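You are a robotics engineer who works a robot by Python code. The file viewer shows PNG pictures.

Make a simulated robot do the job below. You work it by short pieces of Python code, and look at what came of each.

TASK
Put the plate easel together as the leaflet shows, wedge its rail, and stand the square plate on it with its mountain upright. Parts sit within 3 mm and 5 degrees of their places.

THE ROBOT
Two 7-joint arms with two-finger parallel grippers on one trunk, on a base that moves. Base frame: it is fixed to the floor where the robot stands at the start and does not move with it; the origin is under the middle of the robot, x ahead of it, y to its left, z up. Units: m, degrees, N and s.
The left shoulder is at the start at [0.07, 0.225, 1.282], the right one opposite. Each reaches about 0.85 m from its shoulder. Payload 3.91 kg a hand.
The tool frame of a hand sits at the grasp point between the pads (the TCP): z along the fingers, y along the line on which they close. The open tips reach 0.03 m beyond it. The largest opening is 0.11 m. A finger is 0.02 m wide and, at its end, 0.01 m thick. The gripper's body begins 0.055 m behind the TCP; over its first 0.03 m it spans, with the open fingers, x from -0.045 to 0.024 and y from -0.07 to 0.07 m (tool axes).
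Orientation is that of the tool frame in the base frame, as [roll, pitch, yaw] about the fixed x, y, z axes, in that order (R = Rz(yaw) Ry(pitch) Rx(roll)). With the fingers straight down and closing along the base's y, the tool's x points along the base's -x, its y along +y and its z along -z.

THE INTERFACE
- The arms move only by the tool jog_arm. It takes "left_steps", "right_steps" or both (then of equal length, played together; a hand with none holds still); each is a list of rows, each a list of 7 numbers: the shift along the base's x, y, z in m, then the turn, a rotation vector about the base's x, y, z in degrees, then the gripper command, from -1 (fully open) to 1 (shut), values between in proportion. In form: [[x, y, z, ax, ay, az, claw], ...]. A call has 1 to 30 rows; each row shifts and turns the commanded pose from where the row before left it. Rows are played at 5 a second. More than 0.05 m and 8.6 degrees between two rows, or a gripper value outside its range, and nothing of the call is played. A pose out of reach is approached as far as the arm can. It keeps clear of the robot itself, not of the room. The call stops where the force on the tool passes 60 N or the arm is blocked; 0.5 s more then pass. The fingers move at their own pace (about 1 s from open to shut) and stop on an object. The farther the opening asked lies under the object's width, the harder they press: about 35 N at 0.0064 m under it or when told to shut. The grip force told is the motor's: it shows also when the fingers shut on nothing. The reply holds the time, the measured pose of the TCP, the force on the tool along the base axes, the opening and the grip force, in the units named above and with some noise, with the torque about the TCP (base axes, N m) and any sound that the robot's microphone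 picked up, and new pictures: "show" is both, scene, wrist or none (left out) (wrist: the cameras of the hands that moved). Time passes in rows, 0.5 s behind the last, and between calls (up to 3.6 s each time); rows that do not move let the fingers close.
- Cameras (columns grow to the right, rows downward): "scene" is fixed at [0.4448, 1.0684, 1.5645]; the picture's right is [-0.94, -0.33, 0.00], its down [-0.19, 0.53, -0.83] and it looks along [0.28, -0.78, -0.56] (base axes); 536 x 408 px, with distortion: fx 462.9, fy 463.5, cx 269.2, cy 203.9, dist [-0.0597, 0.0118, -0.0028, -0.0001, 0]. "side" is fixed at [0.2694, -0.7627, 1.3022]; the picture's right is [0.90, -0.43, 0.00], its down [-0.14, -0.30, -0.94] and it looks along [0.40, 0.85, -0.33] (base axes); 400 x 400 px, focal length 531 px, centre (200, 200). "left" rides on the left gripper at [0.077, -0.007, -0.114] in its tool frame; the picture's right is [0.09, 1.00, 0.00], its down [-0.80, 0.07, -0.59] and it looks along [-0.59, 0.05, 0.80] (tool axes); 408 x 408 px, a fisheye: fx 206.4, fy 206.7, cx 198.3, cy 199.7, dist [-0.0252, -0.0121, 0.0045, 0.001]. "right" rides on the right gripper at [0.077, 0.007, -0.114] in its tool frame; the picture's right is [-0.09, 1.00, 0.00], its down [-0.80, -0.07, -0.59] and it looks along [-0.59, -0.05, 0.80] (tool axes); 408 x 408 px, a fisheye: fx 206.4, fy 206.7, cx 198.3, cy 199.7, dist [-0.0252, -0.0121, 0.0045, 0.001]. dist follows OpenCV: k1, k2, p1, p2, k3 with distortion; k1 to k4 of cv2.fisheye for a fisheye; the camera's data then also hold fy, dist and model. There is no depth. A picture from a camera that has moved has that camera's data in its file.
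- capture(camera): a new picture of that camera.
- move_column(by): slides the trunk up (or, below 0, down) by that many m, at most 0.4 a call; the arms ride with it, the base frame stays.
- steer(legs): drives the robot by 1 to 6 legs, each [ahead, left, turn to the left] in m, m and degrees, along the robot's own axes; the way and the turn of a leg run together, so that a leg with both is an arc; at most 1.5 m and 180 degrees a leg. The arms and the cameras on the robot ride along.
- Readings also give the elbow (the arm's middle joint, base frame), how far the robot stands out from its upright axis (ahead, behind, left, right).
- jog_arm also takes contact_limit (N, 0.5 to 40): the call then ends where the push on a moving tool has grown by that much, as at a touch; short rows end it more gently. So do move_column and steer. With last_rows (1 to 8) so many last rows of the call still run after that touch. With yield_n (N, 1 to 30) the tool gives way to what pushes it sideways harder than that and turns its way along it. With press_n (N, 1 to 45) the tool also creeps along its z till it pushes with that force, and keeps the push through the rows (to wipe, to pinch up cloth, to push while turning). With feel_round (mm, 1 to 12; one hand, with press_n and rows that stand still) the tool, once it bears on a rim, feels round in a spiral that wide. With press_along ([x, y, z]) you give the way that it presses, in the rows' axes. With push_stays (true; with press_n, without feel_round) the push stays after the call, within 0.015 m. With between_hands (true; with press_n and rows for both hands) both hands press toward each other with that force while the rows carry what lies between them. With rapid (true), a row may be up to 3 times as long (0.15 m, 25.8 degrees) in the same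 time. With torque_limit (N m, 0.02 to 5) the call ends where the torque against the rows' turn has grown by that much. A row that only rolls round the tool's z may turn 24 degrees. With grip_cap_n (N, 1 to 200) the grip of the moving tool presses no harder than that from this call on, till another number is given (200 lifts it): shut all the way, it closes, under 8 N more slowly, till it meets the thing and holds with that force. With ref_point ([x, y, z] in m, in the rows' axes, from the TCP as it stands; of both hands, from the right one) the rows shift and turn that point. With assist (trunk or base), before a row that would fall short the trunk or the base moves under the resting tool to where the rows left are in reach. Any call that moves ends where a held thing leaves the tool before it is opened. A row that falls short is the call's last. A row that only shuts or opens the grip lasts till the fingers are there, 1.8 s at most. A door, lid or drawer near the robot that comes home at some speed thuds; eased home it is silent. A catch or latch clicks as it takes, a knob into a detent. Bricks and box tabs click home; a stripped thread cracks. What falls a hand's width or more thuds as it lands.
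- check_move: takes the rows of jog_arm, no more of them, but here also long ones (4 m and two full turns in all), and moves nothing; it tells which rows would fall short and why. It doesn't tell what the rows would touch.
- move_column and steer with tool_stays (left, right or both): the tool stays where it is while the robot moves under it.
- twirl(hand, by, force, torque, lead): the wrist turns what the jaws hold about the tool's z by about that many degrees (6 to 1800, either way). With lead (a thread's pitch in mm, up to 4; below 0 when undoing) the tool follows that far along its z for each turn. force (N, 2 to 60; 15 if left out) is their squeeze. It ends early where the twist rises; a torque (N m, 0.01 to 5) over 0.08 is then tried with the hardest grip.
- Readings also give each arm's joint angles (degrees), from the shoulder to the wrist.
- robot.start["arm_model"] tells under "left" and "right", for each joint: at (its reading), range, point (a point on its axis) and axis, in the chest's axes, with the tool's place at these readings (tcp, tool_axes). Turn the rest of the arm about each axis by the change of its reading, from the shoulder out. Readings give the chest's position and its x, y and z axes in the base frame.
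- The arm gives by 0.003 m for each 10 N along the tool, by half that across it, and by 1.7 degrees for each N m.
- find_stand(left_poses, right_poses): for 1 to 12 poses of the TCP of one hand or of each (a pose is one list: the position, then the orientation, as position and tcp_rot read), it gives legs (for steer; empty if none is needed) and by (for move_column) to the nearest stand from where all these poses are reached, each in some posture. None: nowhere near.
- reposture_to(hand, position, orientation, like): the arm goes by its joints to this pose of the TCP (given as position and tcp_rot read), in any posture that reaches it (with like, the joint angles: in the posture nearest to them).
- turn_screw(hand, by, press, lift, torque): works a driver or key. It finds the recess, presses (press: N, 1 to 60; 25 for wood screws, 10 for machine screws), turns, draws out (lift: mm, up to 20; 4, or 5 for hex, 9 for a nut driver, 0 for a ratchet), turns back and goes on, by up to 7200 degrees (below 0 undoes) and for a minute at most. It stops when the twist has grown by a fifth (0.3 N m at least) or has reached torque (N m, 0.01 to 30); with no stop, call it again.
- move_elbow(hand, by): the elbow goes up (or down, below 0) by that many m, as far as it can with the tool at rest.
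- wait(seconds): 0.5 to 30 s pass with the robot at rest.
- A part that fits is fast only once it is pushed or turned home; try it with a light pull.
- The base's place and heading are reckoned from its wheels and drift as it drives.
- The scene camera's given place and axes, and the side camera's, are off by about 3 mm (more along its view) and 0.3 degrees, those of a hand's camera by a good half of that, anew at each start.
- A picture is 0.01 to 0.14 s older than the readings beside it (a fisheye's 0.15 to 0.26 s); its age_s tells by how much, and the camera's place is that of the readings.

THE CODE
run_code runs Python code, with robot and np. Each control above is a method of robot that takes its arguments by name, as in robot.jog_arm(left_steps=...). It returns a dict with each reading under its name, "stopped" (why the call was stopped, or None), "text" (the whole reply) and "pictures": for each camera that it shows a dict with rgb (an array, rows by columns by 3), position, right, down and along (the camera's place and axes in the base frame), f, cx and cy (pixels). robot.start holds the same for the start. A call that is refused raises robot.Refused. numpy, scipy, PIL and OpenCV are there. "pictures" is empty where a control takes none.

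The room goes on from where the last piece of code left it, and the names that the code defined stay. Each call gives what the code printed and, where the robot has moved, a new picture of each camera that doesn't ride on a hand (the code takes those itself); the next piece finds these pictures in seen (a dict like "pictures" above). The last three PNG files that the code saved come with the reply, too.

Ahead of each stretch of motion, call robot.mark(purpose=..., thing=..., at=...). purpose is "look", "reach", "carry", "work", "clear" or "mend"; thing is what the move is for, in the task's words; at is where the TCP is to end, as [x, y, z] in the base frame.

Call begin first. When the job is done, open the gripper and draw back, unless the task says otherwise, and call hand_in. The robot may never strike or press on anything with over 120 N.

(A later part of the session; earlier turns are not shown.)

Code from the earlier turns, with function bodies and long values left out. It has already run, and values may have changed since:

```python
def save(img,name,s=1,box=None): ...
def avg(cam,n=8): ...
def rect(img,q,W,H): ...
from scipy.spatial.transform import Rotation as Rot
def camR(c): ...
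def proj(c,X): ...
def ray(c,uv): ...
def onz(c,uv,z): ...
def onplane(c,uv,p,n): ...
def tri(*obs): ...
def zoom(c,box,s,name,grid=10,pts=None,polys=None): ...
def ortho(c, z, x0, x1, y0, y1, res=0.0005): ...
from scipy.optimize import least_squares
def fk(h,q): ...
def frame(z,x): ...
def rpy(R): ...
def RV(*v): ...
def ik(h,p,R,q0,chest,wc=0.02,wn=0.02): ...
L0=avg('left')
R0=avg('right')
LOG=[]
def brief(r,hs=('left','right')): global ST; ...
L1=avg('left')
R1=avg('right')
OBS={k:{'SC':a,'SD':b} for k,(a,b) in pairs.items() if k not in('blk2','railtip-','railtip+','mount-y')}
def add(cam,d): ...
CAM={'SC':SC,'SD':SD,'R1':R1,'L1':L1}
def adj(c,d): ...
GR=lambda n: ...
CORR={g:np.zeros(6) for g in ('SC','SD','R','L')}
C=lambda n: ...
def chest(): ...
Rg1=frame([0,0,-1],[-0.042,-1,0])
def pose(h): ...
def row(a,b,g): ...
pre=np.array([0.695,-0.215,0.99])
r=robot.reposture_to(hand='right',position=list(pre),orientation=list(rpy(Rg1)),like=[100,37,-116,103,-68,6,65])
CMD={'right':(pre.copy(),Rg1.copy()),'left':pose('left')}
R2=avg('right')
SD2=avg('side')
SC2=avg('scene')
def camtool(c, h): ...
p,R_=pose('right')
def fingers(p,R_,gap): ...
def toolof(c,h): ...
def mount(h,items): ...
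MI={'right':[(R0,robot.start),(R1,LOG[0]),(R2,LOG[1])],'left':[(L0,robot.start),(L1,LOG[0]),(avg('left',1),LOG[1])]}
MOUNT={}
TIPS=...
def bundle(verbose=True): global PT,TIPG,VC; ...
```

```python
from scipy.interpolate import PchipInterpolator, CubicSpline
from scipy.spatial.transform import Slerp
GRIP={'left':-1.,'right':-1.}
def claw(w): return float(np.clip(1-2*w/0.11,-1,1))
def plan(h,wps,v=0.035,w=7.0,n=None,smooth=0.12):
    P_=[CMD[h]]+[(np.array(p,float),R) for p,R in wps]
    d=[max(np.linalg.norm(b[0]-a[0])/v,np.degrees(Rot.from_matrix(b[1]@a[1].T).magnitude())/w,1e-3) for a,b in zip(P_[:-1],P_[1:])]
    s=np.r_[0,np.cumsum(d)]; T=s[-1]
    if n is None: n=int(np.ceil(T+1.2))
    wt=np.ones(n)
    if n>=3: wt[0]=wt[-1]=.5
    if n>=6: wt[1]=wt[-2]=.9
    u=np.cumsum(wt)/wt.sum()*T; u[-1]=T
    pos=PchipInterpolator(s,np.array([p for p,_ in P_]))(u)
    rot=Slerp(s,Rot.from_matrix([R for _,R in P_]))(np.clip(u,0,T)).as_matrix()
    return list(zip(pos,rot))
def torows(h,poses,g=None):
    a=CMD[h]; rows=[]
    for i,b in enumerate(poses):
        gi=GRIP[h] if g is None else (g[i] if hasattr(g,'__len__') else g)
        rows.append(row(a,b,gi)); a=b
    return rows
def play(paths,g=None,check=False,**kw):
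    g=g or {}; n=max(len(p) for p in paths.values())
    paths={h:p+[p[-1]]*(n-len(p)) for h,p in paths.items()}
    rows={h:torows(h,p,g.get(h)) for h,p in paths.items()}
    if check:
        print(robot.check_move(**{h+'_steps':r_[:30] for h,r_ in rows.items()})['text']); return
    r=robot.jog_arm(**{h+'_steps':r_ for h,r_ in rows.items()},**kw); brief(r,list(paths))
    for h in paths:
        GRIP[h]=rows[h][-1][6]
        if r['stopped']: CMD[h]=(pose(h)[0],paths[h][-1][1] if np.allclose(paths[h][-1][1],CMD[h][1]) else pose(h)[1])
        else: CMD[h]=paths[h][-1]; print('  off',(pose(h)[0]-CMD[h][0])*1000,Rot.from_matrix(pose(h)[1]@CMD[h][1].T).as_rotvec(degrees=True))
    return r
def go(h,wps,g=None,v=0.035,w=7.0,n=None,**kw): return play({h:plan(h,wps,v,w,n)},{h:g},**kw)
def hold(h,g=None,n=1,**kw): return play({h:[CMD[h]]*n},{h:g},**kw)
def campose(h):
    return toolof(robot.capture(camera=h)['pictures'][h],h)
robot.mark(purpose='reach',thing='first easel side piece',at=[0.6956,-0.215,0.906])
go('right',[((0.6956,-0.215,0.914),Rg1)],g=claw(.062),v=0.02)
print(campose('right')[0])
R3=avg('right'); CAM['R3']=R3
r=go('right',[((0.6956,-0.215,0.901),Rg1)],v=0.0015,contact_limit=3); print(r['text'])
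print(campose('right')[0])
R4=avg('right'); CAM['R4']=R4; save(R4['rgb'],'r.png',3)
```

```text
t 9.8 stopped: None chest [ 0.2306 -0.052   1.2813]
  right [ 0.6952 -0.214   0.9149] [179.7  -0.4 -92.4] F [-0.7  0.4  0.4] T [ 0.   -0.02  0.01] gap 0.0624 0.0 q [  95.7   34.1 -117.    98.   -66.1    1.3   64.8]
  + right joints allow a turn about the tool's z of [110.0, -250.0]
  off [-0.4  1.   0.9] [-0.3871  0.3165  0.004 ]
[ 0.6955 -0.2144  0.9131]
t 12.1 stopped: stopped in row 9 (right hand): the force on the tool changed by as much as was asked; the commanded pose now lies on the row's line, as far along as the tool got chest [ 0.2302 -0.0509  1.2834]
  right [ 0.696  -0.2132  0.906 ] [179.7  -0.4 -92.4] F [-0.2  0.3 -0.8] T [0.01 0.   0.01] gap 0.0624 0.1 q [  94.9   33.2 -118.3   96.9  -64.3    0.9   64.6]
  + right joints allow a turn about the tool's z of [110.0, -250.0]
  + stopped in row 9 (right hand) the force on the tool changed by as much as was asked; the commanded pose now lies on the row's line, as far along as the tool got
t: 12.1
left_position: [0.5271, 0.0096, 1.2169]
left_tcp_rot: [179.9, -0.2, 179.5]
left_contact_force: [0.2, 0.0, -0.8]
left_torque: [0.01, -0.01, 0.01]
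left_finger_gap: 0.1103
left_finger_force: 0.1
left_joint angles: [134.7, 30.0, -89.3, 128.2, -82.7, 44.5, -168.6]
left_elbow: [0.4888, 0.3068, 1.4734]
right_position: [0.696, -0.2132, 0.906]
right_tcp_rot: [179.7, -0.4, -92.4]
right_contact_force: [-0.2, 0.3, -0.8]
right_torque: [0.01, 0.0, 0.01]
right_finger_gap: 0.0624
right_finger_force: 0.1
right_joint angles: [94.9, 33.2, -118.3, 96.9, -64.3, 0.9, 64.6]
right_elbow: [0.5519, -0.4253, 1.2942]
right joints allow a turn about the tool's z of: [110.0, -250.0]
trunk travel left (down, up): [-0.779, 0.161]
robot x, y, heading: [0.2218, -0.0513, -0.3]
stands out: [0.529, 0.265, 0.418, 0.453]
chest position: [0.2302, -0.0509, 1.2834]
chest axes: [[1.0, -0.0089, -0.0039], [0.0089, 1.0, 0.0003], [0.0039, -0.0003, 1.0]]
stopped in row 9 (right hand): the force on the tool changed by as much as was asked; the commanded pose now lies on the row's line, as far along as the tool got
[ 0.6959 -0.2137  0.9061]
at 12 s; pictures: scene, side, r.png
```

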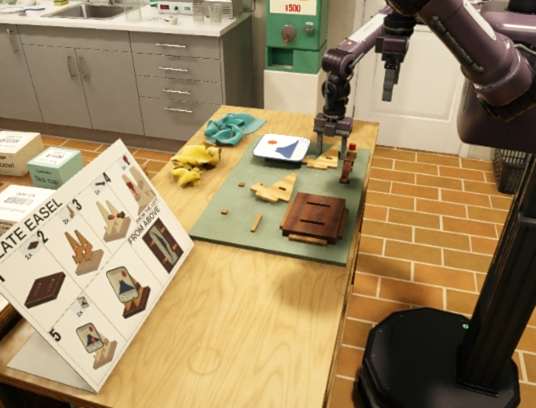

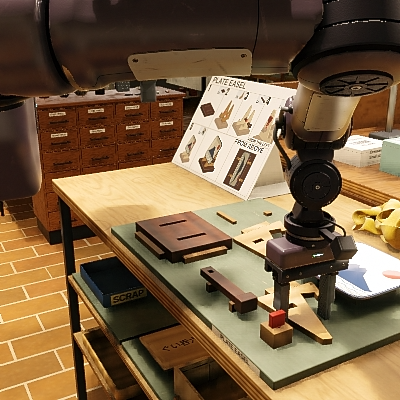

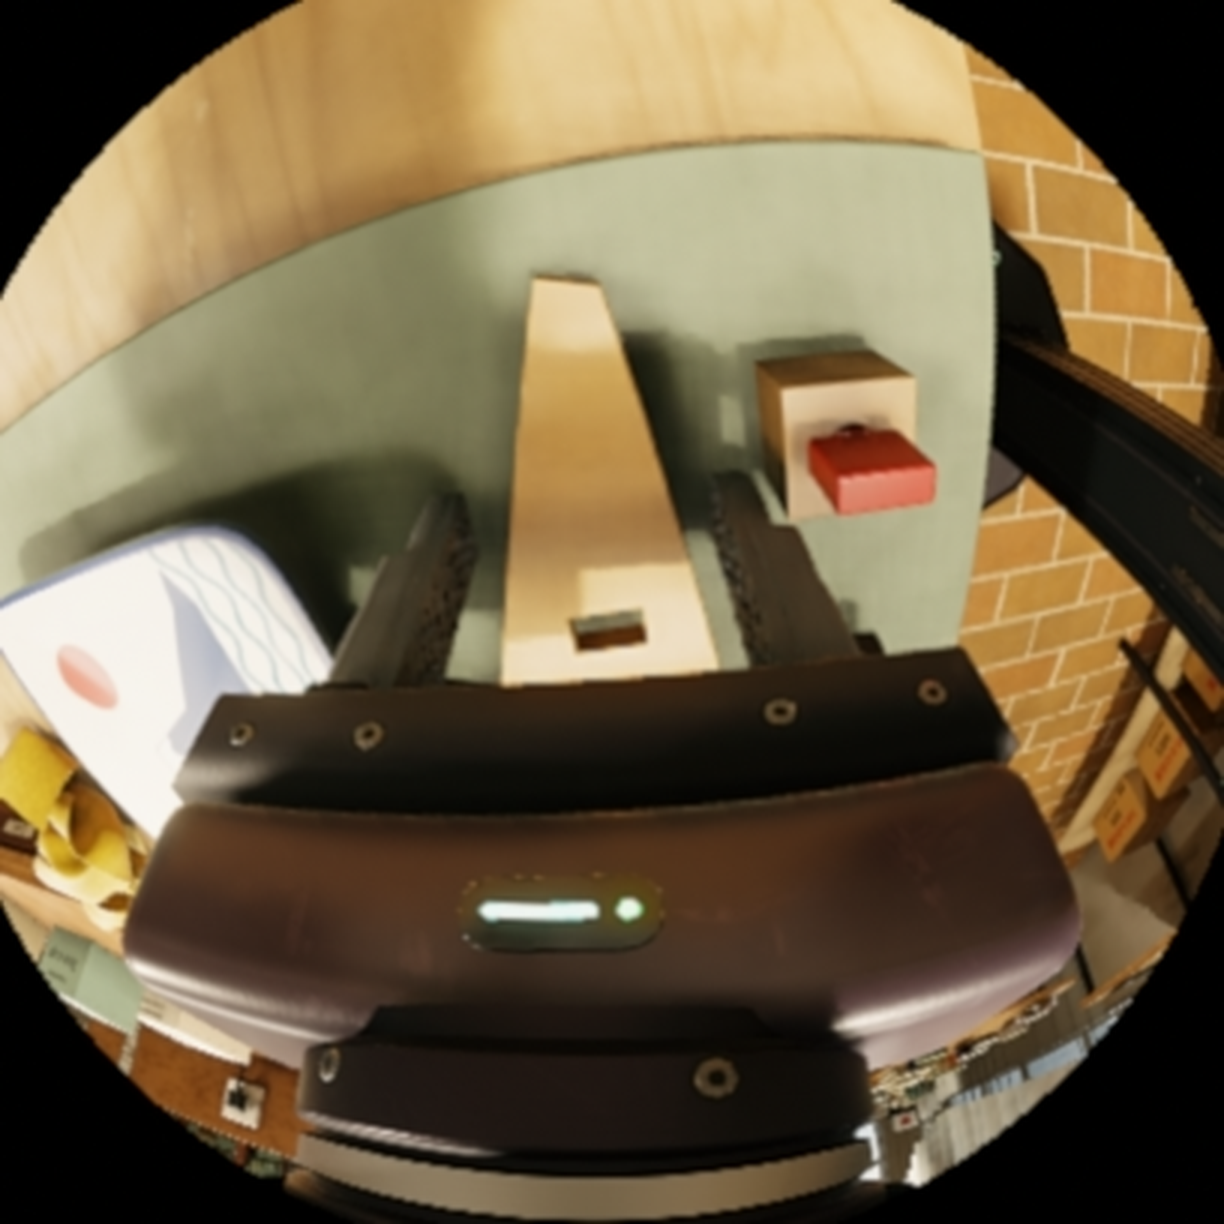

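```python
CMD['right']=(np.array([0.6956,-0.215,0.906]),Rg1)
r=hold('right',g=1.0,n=1); print(r['text'][-300:])
R5=avg('right'); CAM['R5']=R5; print(campose('right')[0])
zoom(R4,(130,80,320,240),7,'a.png'); zoom(R5,(130,80,320,240),7,'b.png')
```

```text
t 13.3 stopped: None chest [ 0.2297 -0.0507  1.2835]
  right [ 0.6956 -0.2134  0.9064] [-179.8    0.   -92.2] F [0.  0.7 1.8] T [ 0.01 -0.08  0.02] gap 0.0456 35.5 q [  94.9   33.7 -118.3   97.3  -64.     0.6   64.5]
  + left_mean force [0.01, 0.22, 0.17]
  + right_mean force [-0.27, 0.23, 1.18]
  + right joints allow a turn about the tool's z of [110.0, -250.0]
  off [0.  1.6 0.4] [-0.008  -0.1998  0.205 ]
rn about the tool's z of: [110.0, -250.0]
trunk travel left (down, up): [-0.779, 0.161]
robot x, y, heading: [0.2218, -0.0513, -0.3]
stands out: [0.528, 0.265, 0.418, 0.455]
chest position: [0.2297, -0.0507, 1.2835]
chest axes: [[1.0, -0.0089, -0.0036], [0.0089, 1.0, 0.0001], [0.0036, -0.0001, 1.0]]
[ 0.6957 -0.2137  0.9045]
at 13 s; pictures: scene, side, a.png, b.png
```

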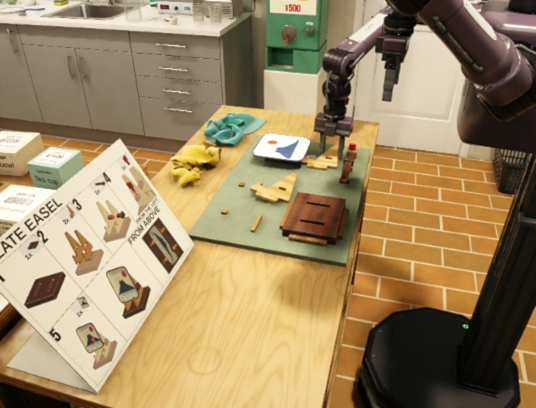

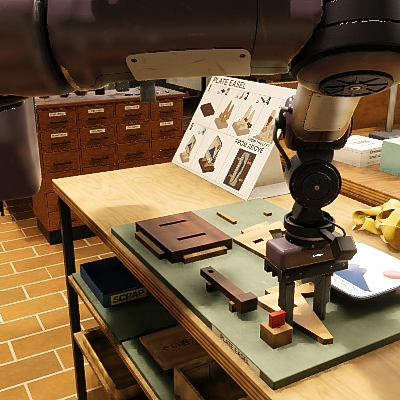

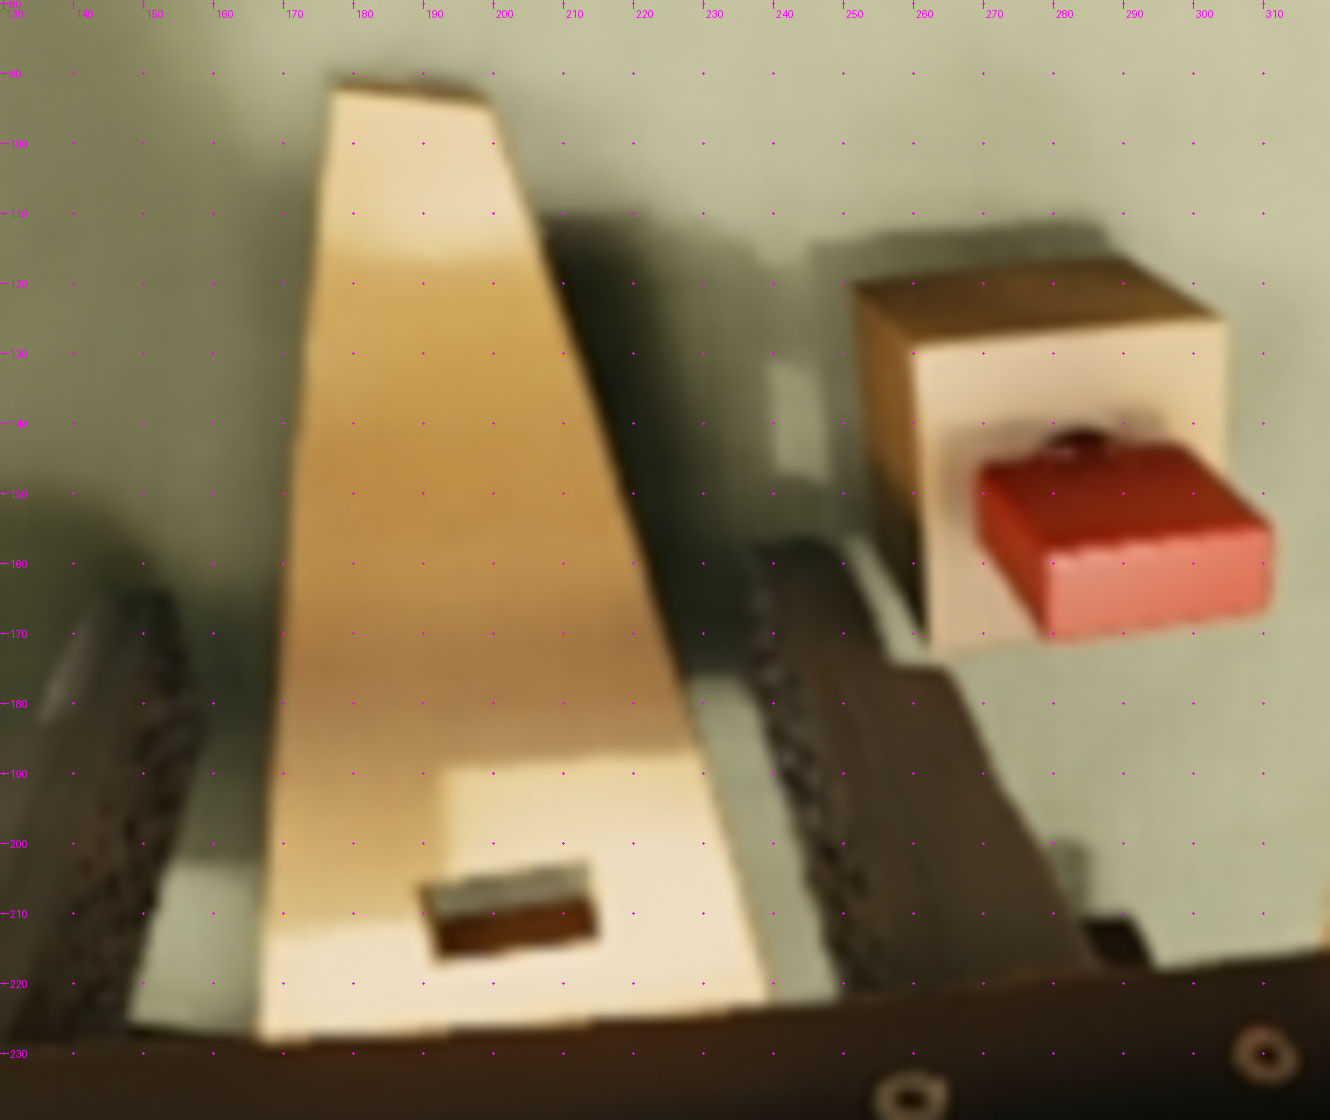

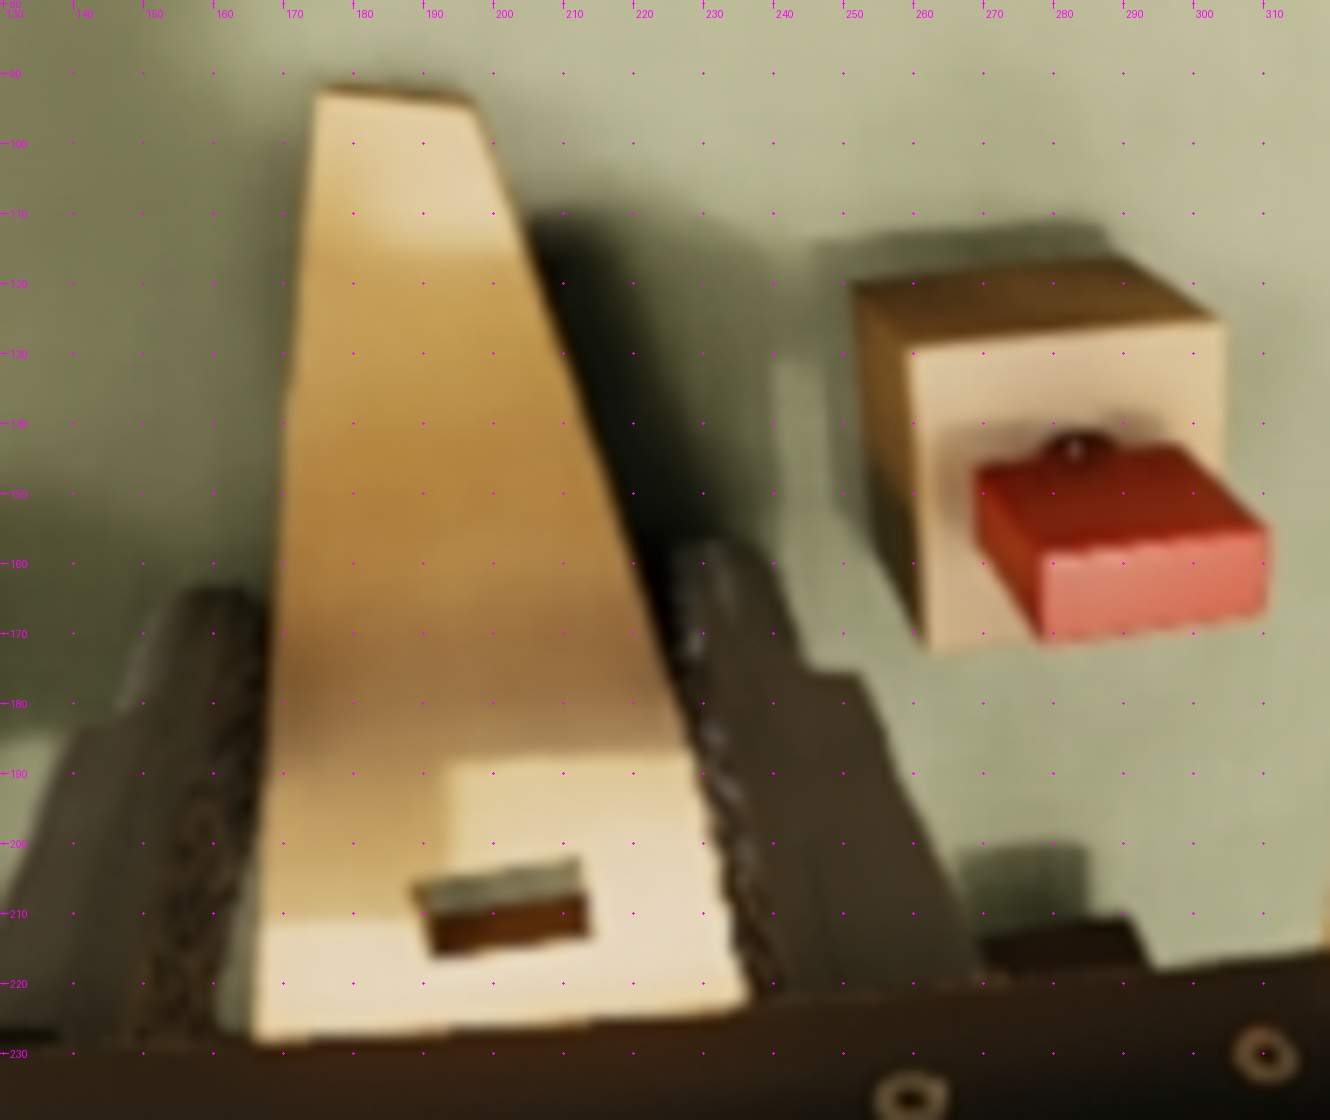

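```python
add('R4',{'c2hole':(202.4,210),'c2tip':(177.3,92.7),'c2tipb':(199.7,94.6),'wedgetop':(295.3,162.8),'wb+-':(260.1,129),'wb--':(304.8,125.1),'sun':(28.8,225.3)})
bundle(False)
zc=np.mean([PT[k][2] for k in ('c2hole','c2tip','c2tipb','c2heel')]); print('zc',zc, {k:PT[k] for k in ('s1+x','s1-x','s2+x','s2-x','wedgetop')})
c=C('R2')
px=dict(heel=(231.8,192.1),tabr=(210.7,195.3),tabrb=(212,205.2),tabfb=(168.8,211.3),tabf=(165.8,202.3),lipout=(148.8,175),lipin=(156.8,175),seatout=(156.7,184.3),seatin=(174.5,185.7),tip=(185,85),tipb=(199.2,86.2),h1=(192.2,161.7),h2=(208.9,159.2),h3=(210.2,168.1),h4=(193.8,170.9))
W={k:onz(c,v,zc) for k,v in px.items()}; W['toe']=onz(C('R1'),(257.9,167.2),zc)
a=W['tabf']-W['heel']; a/=np.linalg.norm(a); o=(W['tabf']+W['tabr'])/2
# cheek frame like the easel's: X to the back, Y through (seen face at Y=0), Z up
Rck=np.stack([-a,[0,0,-1],np.cross(-a,[0,0,-1])],1)
CK={k:(Rck.T@(v-o))[[0,2]] for k,v in W.items()}
for k in CK: print(k,CK[k]*1000)
ORDER=['heel','tabr','tabrb','tabfb','tabf','toe','lipout','lipin','seatout','seatin','tip','tipb']
def ckpoly(T,y=0,names=ORDER): return np.array([T[0]+T[1]@[CK[k][0],y,CK[k][1]] for k in names])
mul=lambda A,B:(A[0]+A[1]@B[0],A[1]@B[1]); inv=lambda A:(-A[1].T@A[0],A[1].T)
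Tt=(np.array([.6957,-.2136,.9056]),Rg1); INH=mul(inv(Tt),(o,Rck)); print(INH)
byaw=np.degrees(np.arctan2(*(PT['b+x-y']-PT['b-x-y']+PT['b+x+y']-PT['b-x+y'])[[1,0]])); print(byaw)
RB=RV(0,0,3.9); S2=(PT['s2+x']+PT['s2-x'])/2; S1=(PT['s1+x']+PT['s1-x'])/2
goal=mul((S2+RB@[0,-.004,0.016+0.010],RB),inv(INH)); print(goal,rpy(goal[1]))
p0=CMD['right'][0]; toe=np.array([.771,-.131,.878])
def about(T,piv,R,d=(0,0,0)): return (np.array(piv)+R@(T[0]-piv)+d,R@T[1])
T0=CMD['right']
ex=[about(T0,toe,RV(0,3,0),(-.004,.004,.003)),about(T0,toe,RV(0,18,0),(-.011,.02,.005)),about(T0,toe,RV(0,21,0),(-.027,.035,.012)),about(T0,toe,RV(0,21,0),(-.036,.05,.06))]
qa=ik('right',*ex[-1],np.array(ST['right_joint angles']),chest())[0]; qb=ik('right',*goal,np.array([56,22,-97,84,5,30,-124]),chest())[0]; print(qa,qb)
for s in np.linspace(0,1,7):
    p,R_,pts=fk('right',qa+(qb-qa)*s); pl=ckpoly(mul((p+chest(),R_),INH)); print(p+chest(),'z',R_[:,2],'x',R_[:,0],pl.min(0))
print(Rot.from_matrix(goal[1]@ex[-1][1].T).as_rotvec(degrees=True))
```

```text
rms 0.2606014445072591 tip [0.0092 0.0265] [-0.3675  0.254   0.0171  0.2039 -0.4597 -0.2302  0.3341 -0.9794  0.0928 -0.0157 -0.2346 -0.262   0.1561  0.094  -0.0482  0.1125  0.4959 -0.4994 -0.4199
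 -0.1653]
{'SC': array([-0.0022, -0.0116, -0.0001,  0.0028, -0.0005, -0.0007]), 'SD': array([ 0.0029, -0.0046,  0.0021,  0.0048,  0.0028, -0.007 ]), 'R': array([ 0.0014,  0.001 ,  0.001 , -0.0019,  0.0002, -0.0041]), 'L': array([ 0.0002,  0.0001, -0.0001,  0.0009, -0.002 ,  0.0009])}
zc 0.8865006066887882 {'s1+x': array([0.6883, 0.098 , 0.9011]), 's1-x': array([0.627 , 0.0942, 0.9018]), 's2+x': array([0.6826, 0.1774, 0.902 ]), 's2-x': array([0.6218, 0.1734, 0.9021]), 'wedgetop': array([ 0.6348, -0.2344,  0.9199])}
heel [57.4664 -0.0318]
tabr [30.0095  0.0318]
tabrb [ 29.3281 -16.2424]
tabfb [-30.2224 -15.7196]
tabf [-30.0095  -0.0318]
lipout [-39.5472  44.3637]
lipin [-29.6893  42.2719]
seatout [-33.7067  29.4144]
seatin [-12.0953  22.9804]
tip [ 26.2157 139.4889]
tipb [ 39.9857 135.4125]
h1 [16.1643 51.2033]
h2 [35.7114 50.8199]
h3 [35.3739 39.0295]
h4 [15.6198 38.8912]
toe [-52.6814  -0.1761]
(array([-0.0802, -0.0195,  0.0191]), array([[ 0.0954,  0.    ,  0.9954],
       [ 0.9954,  0.    , -0.0954],
       [ 0.    ,  1.    ,  0.    ]]))
4.064060835054355
(array([0.6808, 0.1542, 1.006 ]), array([[ 0.0952,  0.9931, -0.068 ],
       [ 0.0065,  0.0677,  0.9977],
       [ 0.9954, -0.0954,  0.    ]])) [-90.     -84.5266   3.9   ]
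[ 108.5357   17.9332 -126.4839   87.4943  -69.6509   38.3589   66.6412] [  57.4412   16.307   -93.7169   77.3933    1.6957   32.2066 -117.1772]
[ 0.6746 -0.165   0.9912] z [-0.3583  0.0001 -0.9336] x [-0.0392 -0.9991  0.015 ] [ 0.6356 -0.2264  0.9463]
[ 0.6653 -0.0877  0.958 ] z [-0.3773  0.2251 -0.8983] x [ 0.4861 -0.7775 -0.399 ] [ 0.592  -0.1332  0.9152]
[ 0.6536 -0.0127  0.9435] z [-0.3916  0.4531 -0.8009] x [ 0.8181 -0.2269 -0.5284] [ 0.5649 -0.0237  0.8952]
[0.6457 0.054  0.9462] z [-0.3811  0.6627 -0.6447] x [ 0.9243  0.2894 -0.2489] [0.5461 0.019  0.914 ]
[0.6464 0.1069 0.9619] z [-0.3285  0.8338 -0.4438] x [0.8296 0.4793 0.2864] [0.5365 0.0749 0.9   ]
[0.6582 0.1413 0.9843] z [-0.224   0.9494 -0.2202] x [0.5465 0.3095 0.7782] [0.5492 0.1263 0.8998]
[0.6808 0.1542 1.006 ] z [-0.068   0.9977 -0.    ] x [0.0952 0.0065 0.9955] [0.5999 0.1678 0.9118]
[ -28.4262  115.1341 -114.1989]
at 13 s; pictures: none, as the robot has not moved
```

```python
def jointrots(h,qa,qb,Ra,Rb,ss):
    E0=Rot.from_matrix(Ra@fk(h,qa)[1].T); E1=Rot.from_matrix(Rb@fk(h,qb)[1].T); sl=Slerp([0,1],Rot.concatenate([E0,E1]))
    return [sl(s).as_matrix()@fk(h,qa+(qb-qa)*s)[1] for s in ss]
def bez(pts,s):
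    pts=[np.array(p,float) for p in pts]
    while len(pts)>1: pts=[a+(b-a)*s for a,b in zip(pts[:-1],pts[1:])]
    return pts[0]
def ease(n):
    wt=np.ones(n); wt[0]=wt[-1]=.45; wt[1]=wt[-2]=.85; return np.cumsum(wt)/wt.sum()
pA=plan('right',ex,v=0.014,w=4.5); print(len(pA))
N=30; u=ease(N); ur=np.r_[ease(27),1,1,1]
pB=[(bez([ex[-1][0],(0.70,-0.12,1.08),(0.71,0.0,1.07),goal[0]+[0,0,.06],goal[0]],s),R_) for s,R_ in zip(u,jointrots('right',qa,qb,ex[-1][1],goal[1],np.clip(ur,0,1)))]
for T in pA+pB[::2]:
    pl=np.vstack([ckpoly(mul(T,INH)),ckpoly(mul(T,INH),.008)]); print(T[0],'min',pl.min(0),'max',pl.max(0),'toe',pl[5],'heel',pl[12])
rows=np.array(torows('right',pA+pB)); print(np.linalg.norm(rows[:,:3],axis=1).max(),np.linalg.norm(rows[:,3:6],axis=1).max())
Lview=(np.array([0.52,0.17,0.975]),RB@frame([0,-.5,-.866],[0,-1,0]))
pL=plan('left',[Lview],n=len(pA)); rl=np.array(torows('left',pL)); print(np.linalg.norm(rl[:,:3],axis=1).max(),np.linalg.norm(rl[:,3:6],axis=1).max())
play({'right':pA+pB[1::2],'left':pL},check=True)
print(ik('left',*Lview,np.array([76,71,-92,103,-49,29,-139]),chest()))
```

```text
11
[ 0.6935 -0.2121  0.9111] min [ 0.658  -0.2735  0.8813] max [ 0.7682 -0.1155  0.8933] toe [ 0.7682 -0.1298  0.8893] heel [ 0.658  -0.1359  0.8853]
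[ 0.6935 -0.2078  0.9177] min [ 0.6564 -0.2691  0.8829] max [ 0.7666 -0.1111  0.9023] toe [ 0.7666 -0.1255  0.8909] heel [ 0.6564 -0.1315  0.8943]
[ 0.6949 -0.2037  0.9233] min [ 0.6562 -0.2651  0.8833] max [ 0.7658 -0.1071  0.9107] toe [ 0.7658 -0.1214  0.8912] heel [ 0.6562 -0.1275  0.9028]
[ 0.6964 -0.1995  0.9284] min [ 0.6562 -0.2609  0.8833] max [ 0.7647 -0.1029  0.9185] toe [ 0.7647 -0.1172  0.8911] heel [ 0.6562 -0.1233  0.9108]
[ 0.6966 -0.1938  0.9339] min [ 0.6554 -0.2552  0.8845] max [ 0.7623 -0.0972  0.9266] toe [ 0.7623 -0.1116  0.8921] heel [ 0.6554 -0.1176  0.919 ]
[ 0.6877 -0.1842  0.9395] min [ 0.646  -0.2456  0.8881] max [ 0.7521 -0.0876  0.9334] toe [ 0.7521 -0.1019  0.8957] heel [ 0.646  -0.108   0.9259]
[ 0.6819 -0.1774  0.947 ] min [ 0.64   -0.2388  0.8947] max [ 0.7455 -0.0808  0.9416] toe [ 0.7455 -0.0951  0.9022] heel [ 0.64   -0.1011  0.9341]
[ 0.6786 -0.1721  0.9572] min [ 0.6366 -0.2335  0.9048] max [ 0.7422 -0.0755  0.9517] toe [ 0.7422 -0.0898  0.9123] heel [ 0.6366 -0.0959  0.9442]
[ 0.6761 -0.1679  0.9697] min [ 0.6341 -0.2293  0.9174] max [ 0.7397 -0.0713  0.9643] toe [ 0.7397 -0.0856  0.9249] heel [ 0.6341 -0.0917  0.9568]
[ 0.6748 -0.1655  0.983 ] min [ 0.6329 -0.2269  0.9307] max [ 0.7384 -0.0689  0.9775] toe [ 0.7384 -0.0832  0.9381] heel [ 0.6329 -0.0893  0.9701]
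[ 0.6746 -0.165   0.9912] min [ 0.6327 -0.2264  0.9388] max [ 0.7382 -0.0684  0.9857] toe [ 0.7382 -0.0827  0.9463] heel [ 0.6327 -0.0887  0.9782]
[ 0.6762 -0.1621  0.9966] min [ 0.6297 -0.2225  0.9483] max [ 0.7346 -0.0613  0.9948] toe [ 0.7346 -0.074   0.9558] heel [ 0.6297 -0.088   0.9873]
[ 0.6822 -0.1477  1.0161] min [ 0.619  -0.2026  0.9752] max [ 0.721  -0.0362  1.0272] toe [ 0.717  -0.042   0.9952] heel [ 0.619  -0.0866  1.0199]
[ 0.6875 -0.1284  1.0325] min [ 0.6111 -0.1736  0.9824] max [ 0.7155 -0.0136  1.055 ] toe [ 0.6951 -0.0154  1.0366] heel [ 0.6111 -0.0867  1.045 ]
[ 0.6917 -0.1056  1.0448] min [ 0.6072 -0.1362  0.9904] max [0.7297 0.005  1.0796] toe [0.6723 0.0023 1.0733] heel [ 0.6072 -0.0858  1.0589]
[ 0.6946 -0.0799  1.0534] min [ 0.6036 -0.093   0.9986] max [0.7394 0.016  1.1027] toe [0.6503 0.0125 1.1017] heel [ 0.6071 -0.0809  1.0617]
[ 0.6963 -0.0519  1.059 ] min [ 0.5999 -0.0741  1.0084] max [0.7448 0.0222 1.1191] toe [0.6303 0.0178 1.1191] heel [ 0.6103 -0.0697  1.0548]
[ 0.6968 -0.0224  1.062 ] min [ 0.5968 -0.0558  1.0213] max [0.7461 0.0314 1.124 ] toe [0.6129 0.0216 1.124 ] heel [ 0.6162 -0.0506  1.0406]
[0.6962 0.0079 1.0626] min [ 0.5876 -0.0292  1.0219] max [0.7438 0.0559 1.1164] toe [0.5984 0.0275 1.1164] heel [ 0.6246 -0.0233  1.0219]
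[0.6946 0.038  1.0611] min [0.5822 0.0046 1.002 ] max [0.7411 0.0912 1.0986] toe [0.5874 0.0382 1.0977] heel [0.6353 0.0111 1.002 ]
[0.6923 0.0669 1.0576] min [0.5779 0.0387 0.9834] max [0.7355 0.1198 1.0837] toe [0.5803 0.0555 1.0705] heel [0.648  0.0502 0.9834]
[0.6895 0.0937 1.0522] min [0.576  0.0745 0.9684] max [0.727  0.1417 1.093 ] toe [0.578  0.0795 1.0381] heel [0.663  0.0907 0.9684]
[0.6866 0.117  1.0448] min [0.5799 0.1075 0.9547] max [0.716  0.1579 1.0972] toe [0.5814 0.1086 1.0036] heel [0.6799 0.1285 0.9578]
[0.6839 0.1358 1.0353] min [0.5904 0.1395 0.9404] max [0.7031 0.1688 1.0947] toe [0.5913 0.1395 0.97  ] heel [0.6984 0.1594 0.9518]
[0.6818 0.1486 1.0233] min [0.6004 0.1622 0.9291] max [0.7108 0.1777 1.0848] toe [0.6009 0.1622 0.9451] heel [0.7103 0.1777 0.9453]
[0.6808 0.154  1.0097] min [0.5994 0.1676 0.9155] max [0.7098 0.1831 1.0712] toe [0.6    0.1676 0.9316] heel [0.7093 0.1831 0.9317]
0.015175178806530657 9.728842367257585
0.029538955212601414 9.996645945246117
every row is in reach
(array([  66.759 ,   93.6805,  -87.0853,  136.9322,  -53.8659,    7.9711, -135.6733]), np.float64(2.481783740477228e-05), np.float64(0.007144858862923801))
at 13 s; pictures: scene, side
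```

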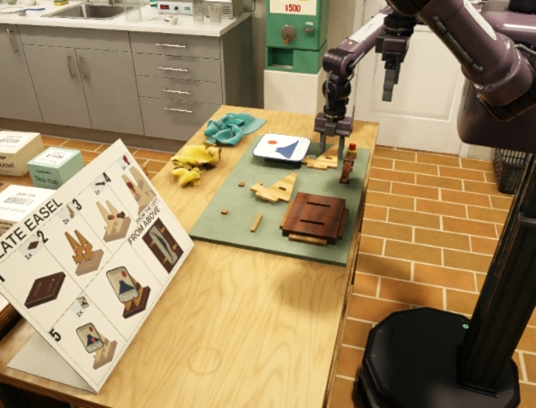

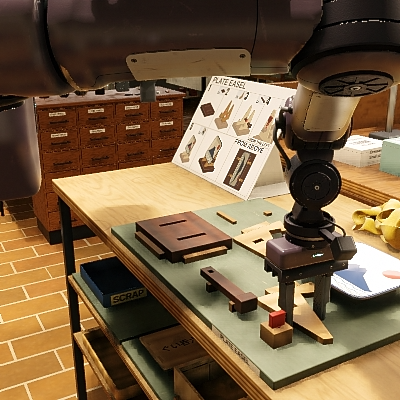

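```python
N=36; u=ease(N); ur=np.r_[ease(33),1,1,1]
pB=[(bez([ex[-1][0],(0.70,-0.12,1.08),(0.71,0.0,1.07),goal[0]+[0,0,.06],goal[0]],s),R_) for s,R_ in zip(u,jointrots('right',qa,qb,ex[-1][1],goal[1],np.clip(ur,0,1)))]
full=pA+pB
rows=np.array(torows('right',full)); print(np.linalg.norm(rows[:,3:6],axis=1).max())
pL=plan('left',[Lview],n=18)
robot.mark(purpose='carry',thing='first easel side piece',at=[0.681,0.158,0.980])
r=play({'right':full[:18],'left':pL},{'left':list(np.linspace(-1,claw(.036),18))})
L2=avg('left'); CAM['L2']=L2; R6=avg('right'); CAM['R6']=R6
save(L2['rgb'],'l.png',3); zoom(R6,(130,80,320,240),7,'b.png')
```

```text
7.906287244677206
t 17.9 stopped: None chest [ 0.2289 -0.0492  1.2836]
  right [ 0.6886 -0.1171  1.0375] [173.1  26.9 -50.3] F [-0.3 -0.2 -0.6] T [0.02 0.01 0.02] gap 0.0456 34.8 q [ 110.2   22.1 -121.2   87.1  -61.6   47.    25.3]
  left [0.518  0.1713 0.9767] [-180.   -30.   -86.4] F [-1.3  0.4 -0.5] T [-0.01 -0.02  0.01] gap 0.0357 0.1 q [ 108.1   96.8 -125.7  138.   -58.7    7.  -136.7]
  + left joints allow a turn about the tool's z of [30.0, -310.0]
  + right joints allow a turn about the tool's z of [150.0, -220.0]
  off [-0.9812  1.3536 -1.0518] [-0.1    -0.1094 -0.0283]
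  off [-2.   1.3  1.7] [ 0.0007  0.     -0.3   ]
at 18 s; pictures: scene, side, l.png, b.png
```

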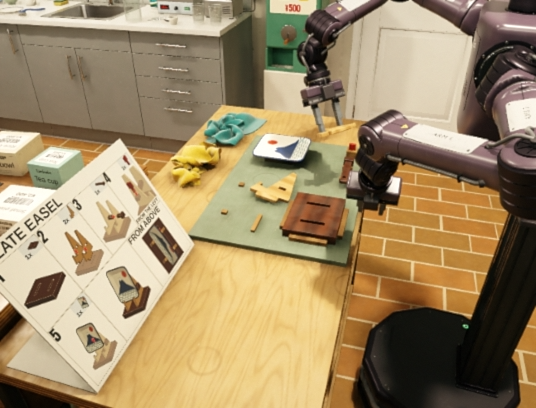

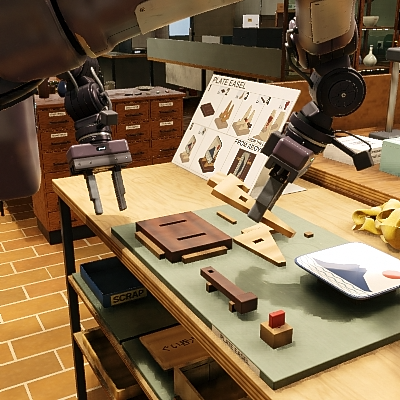

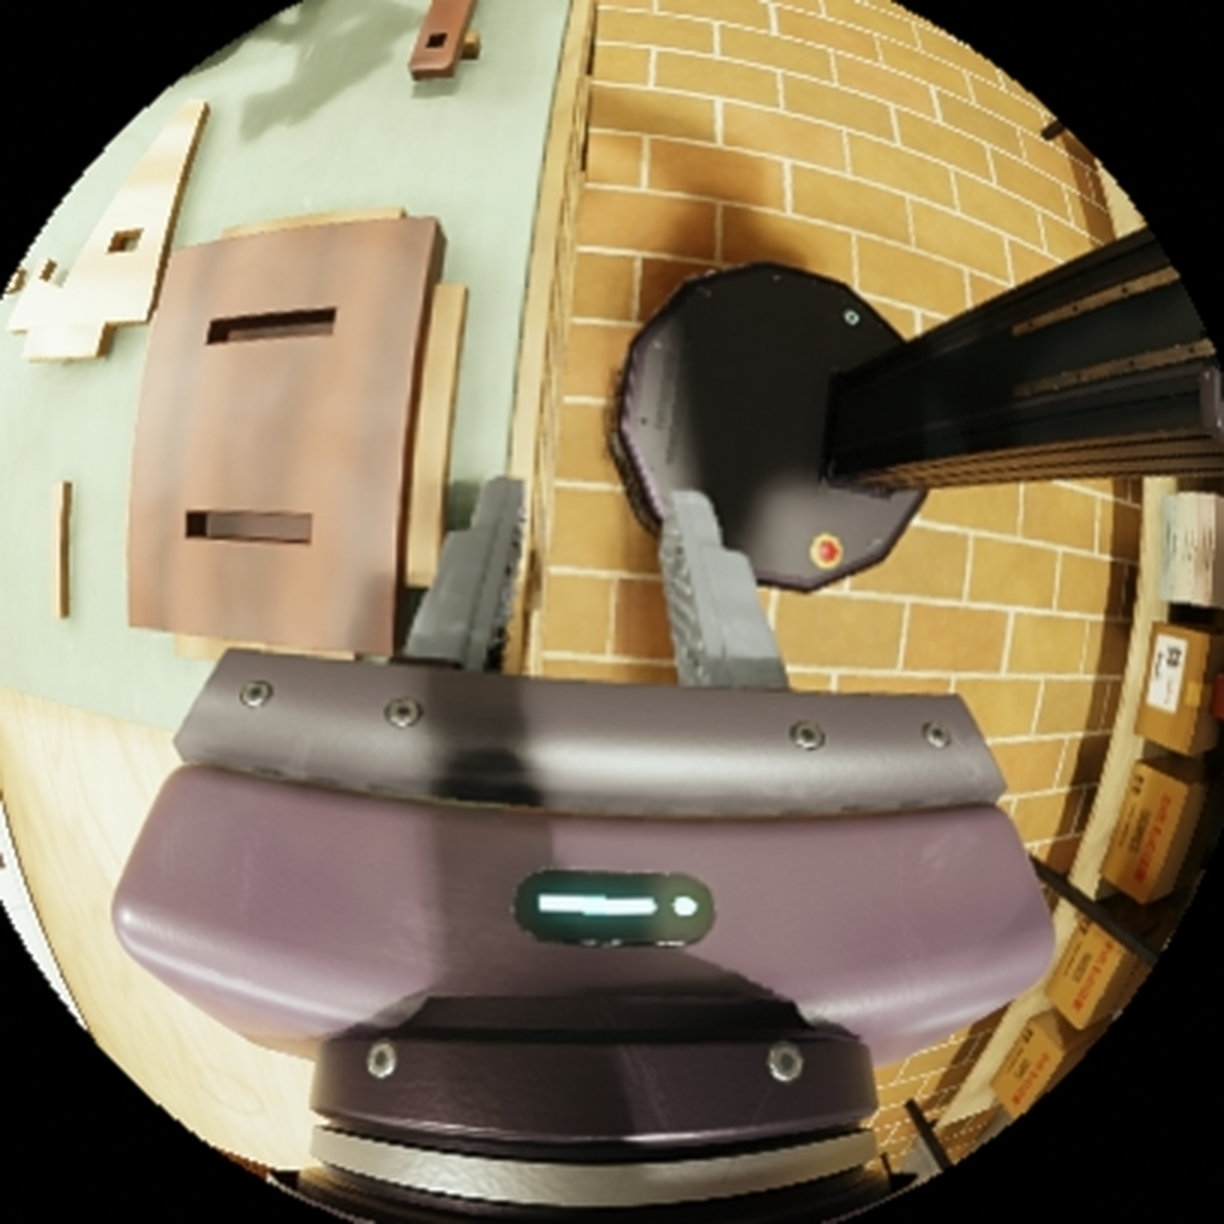

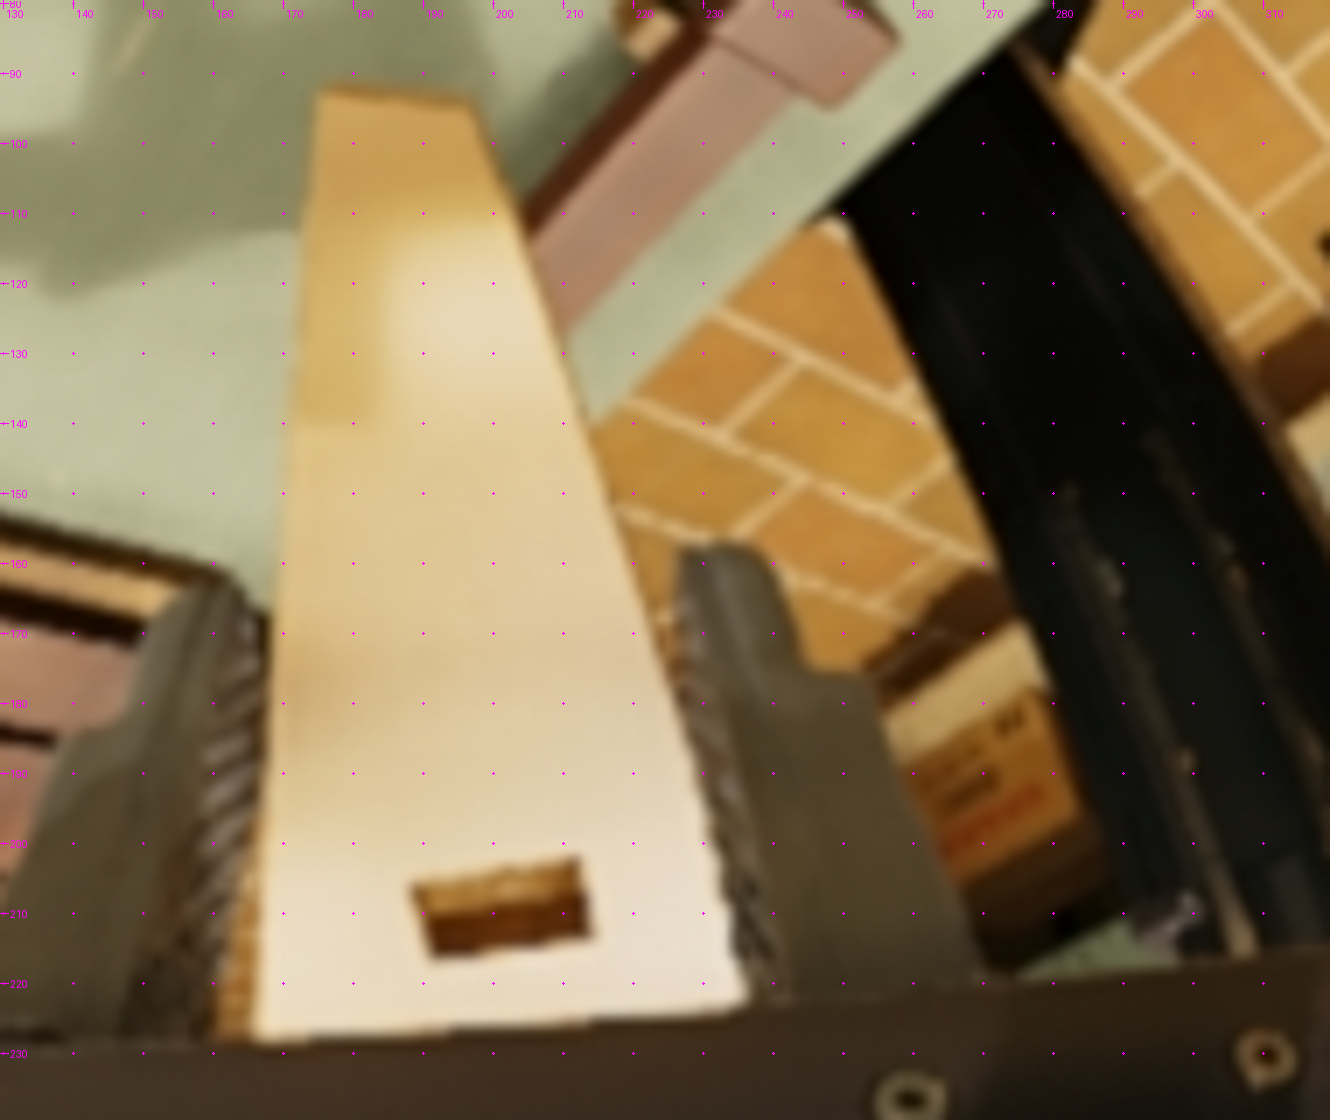

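```python
SC3=avg('scene'); SD3=avg('side'); CAM['SC3']=SC3; CAM['SD3']=SD3
r=play({'right':full[18:]})
def snap(tag,cams=('left','right','scene','side'),n=8):
    for c in cams: CAM[{'left':'L','right':'R','scene':'SC','side':'SD'}[c]+tag]=avg(c,n)
snap('a')
zoom(CAM['La'],(0,60,170,240),7,'a.png'); zoom(L2,(30,60,170,230),8,'b.png'); save(CAM['Ra']['rgb'],'r.png',2.5)
```

```text
t 24.7 stopped: None chest [ 0.2284 -0.0489  1.2837]
  right [0.6807 0.1561 1.0053] [-90.6 -84.1   4.7] F [-0.2 -0.6 -0.3] T [-0.02  0.01 -0.02] gap 0.0456 35.6 q [  71.5   11.2 -118.5   75.5   29.9   28.4  -95.8]
  + right joints allow a turn about the tool's z of [340.0, -90.0]
  off [-0.0781  1.8918 -0.7067] [-0.0913  0.4209  0.2029]
at 25 s; pictures: scene, side, a.png, b.png, r.png
```

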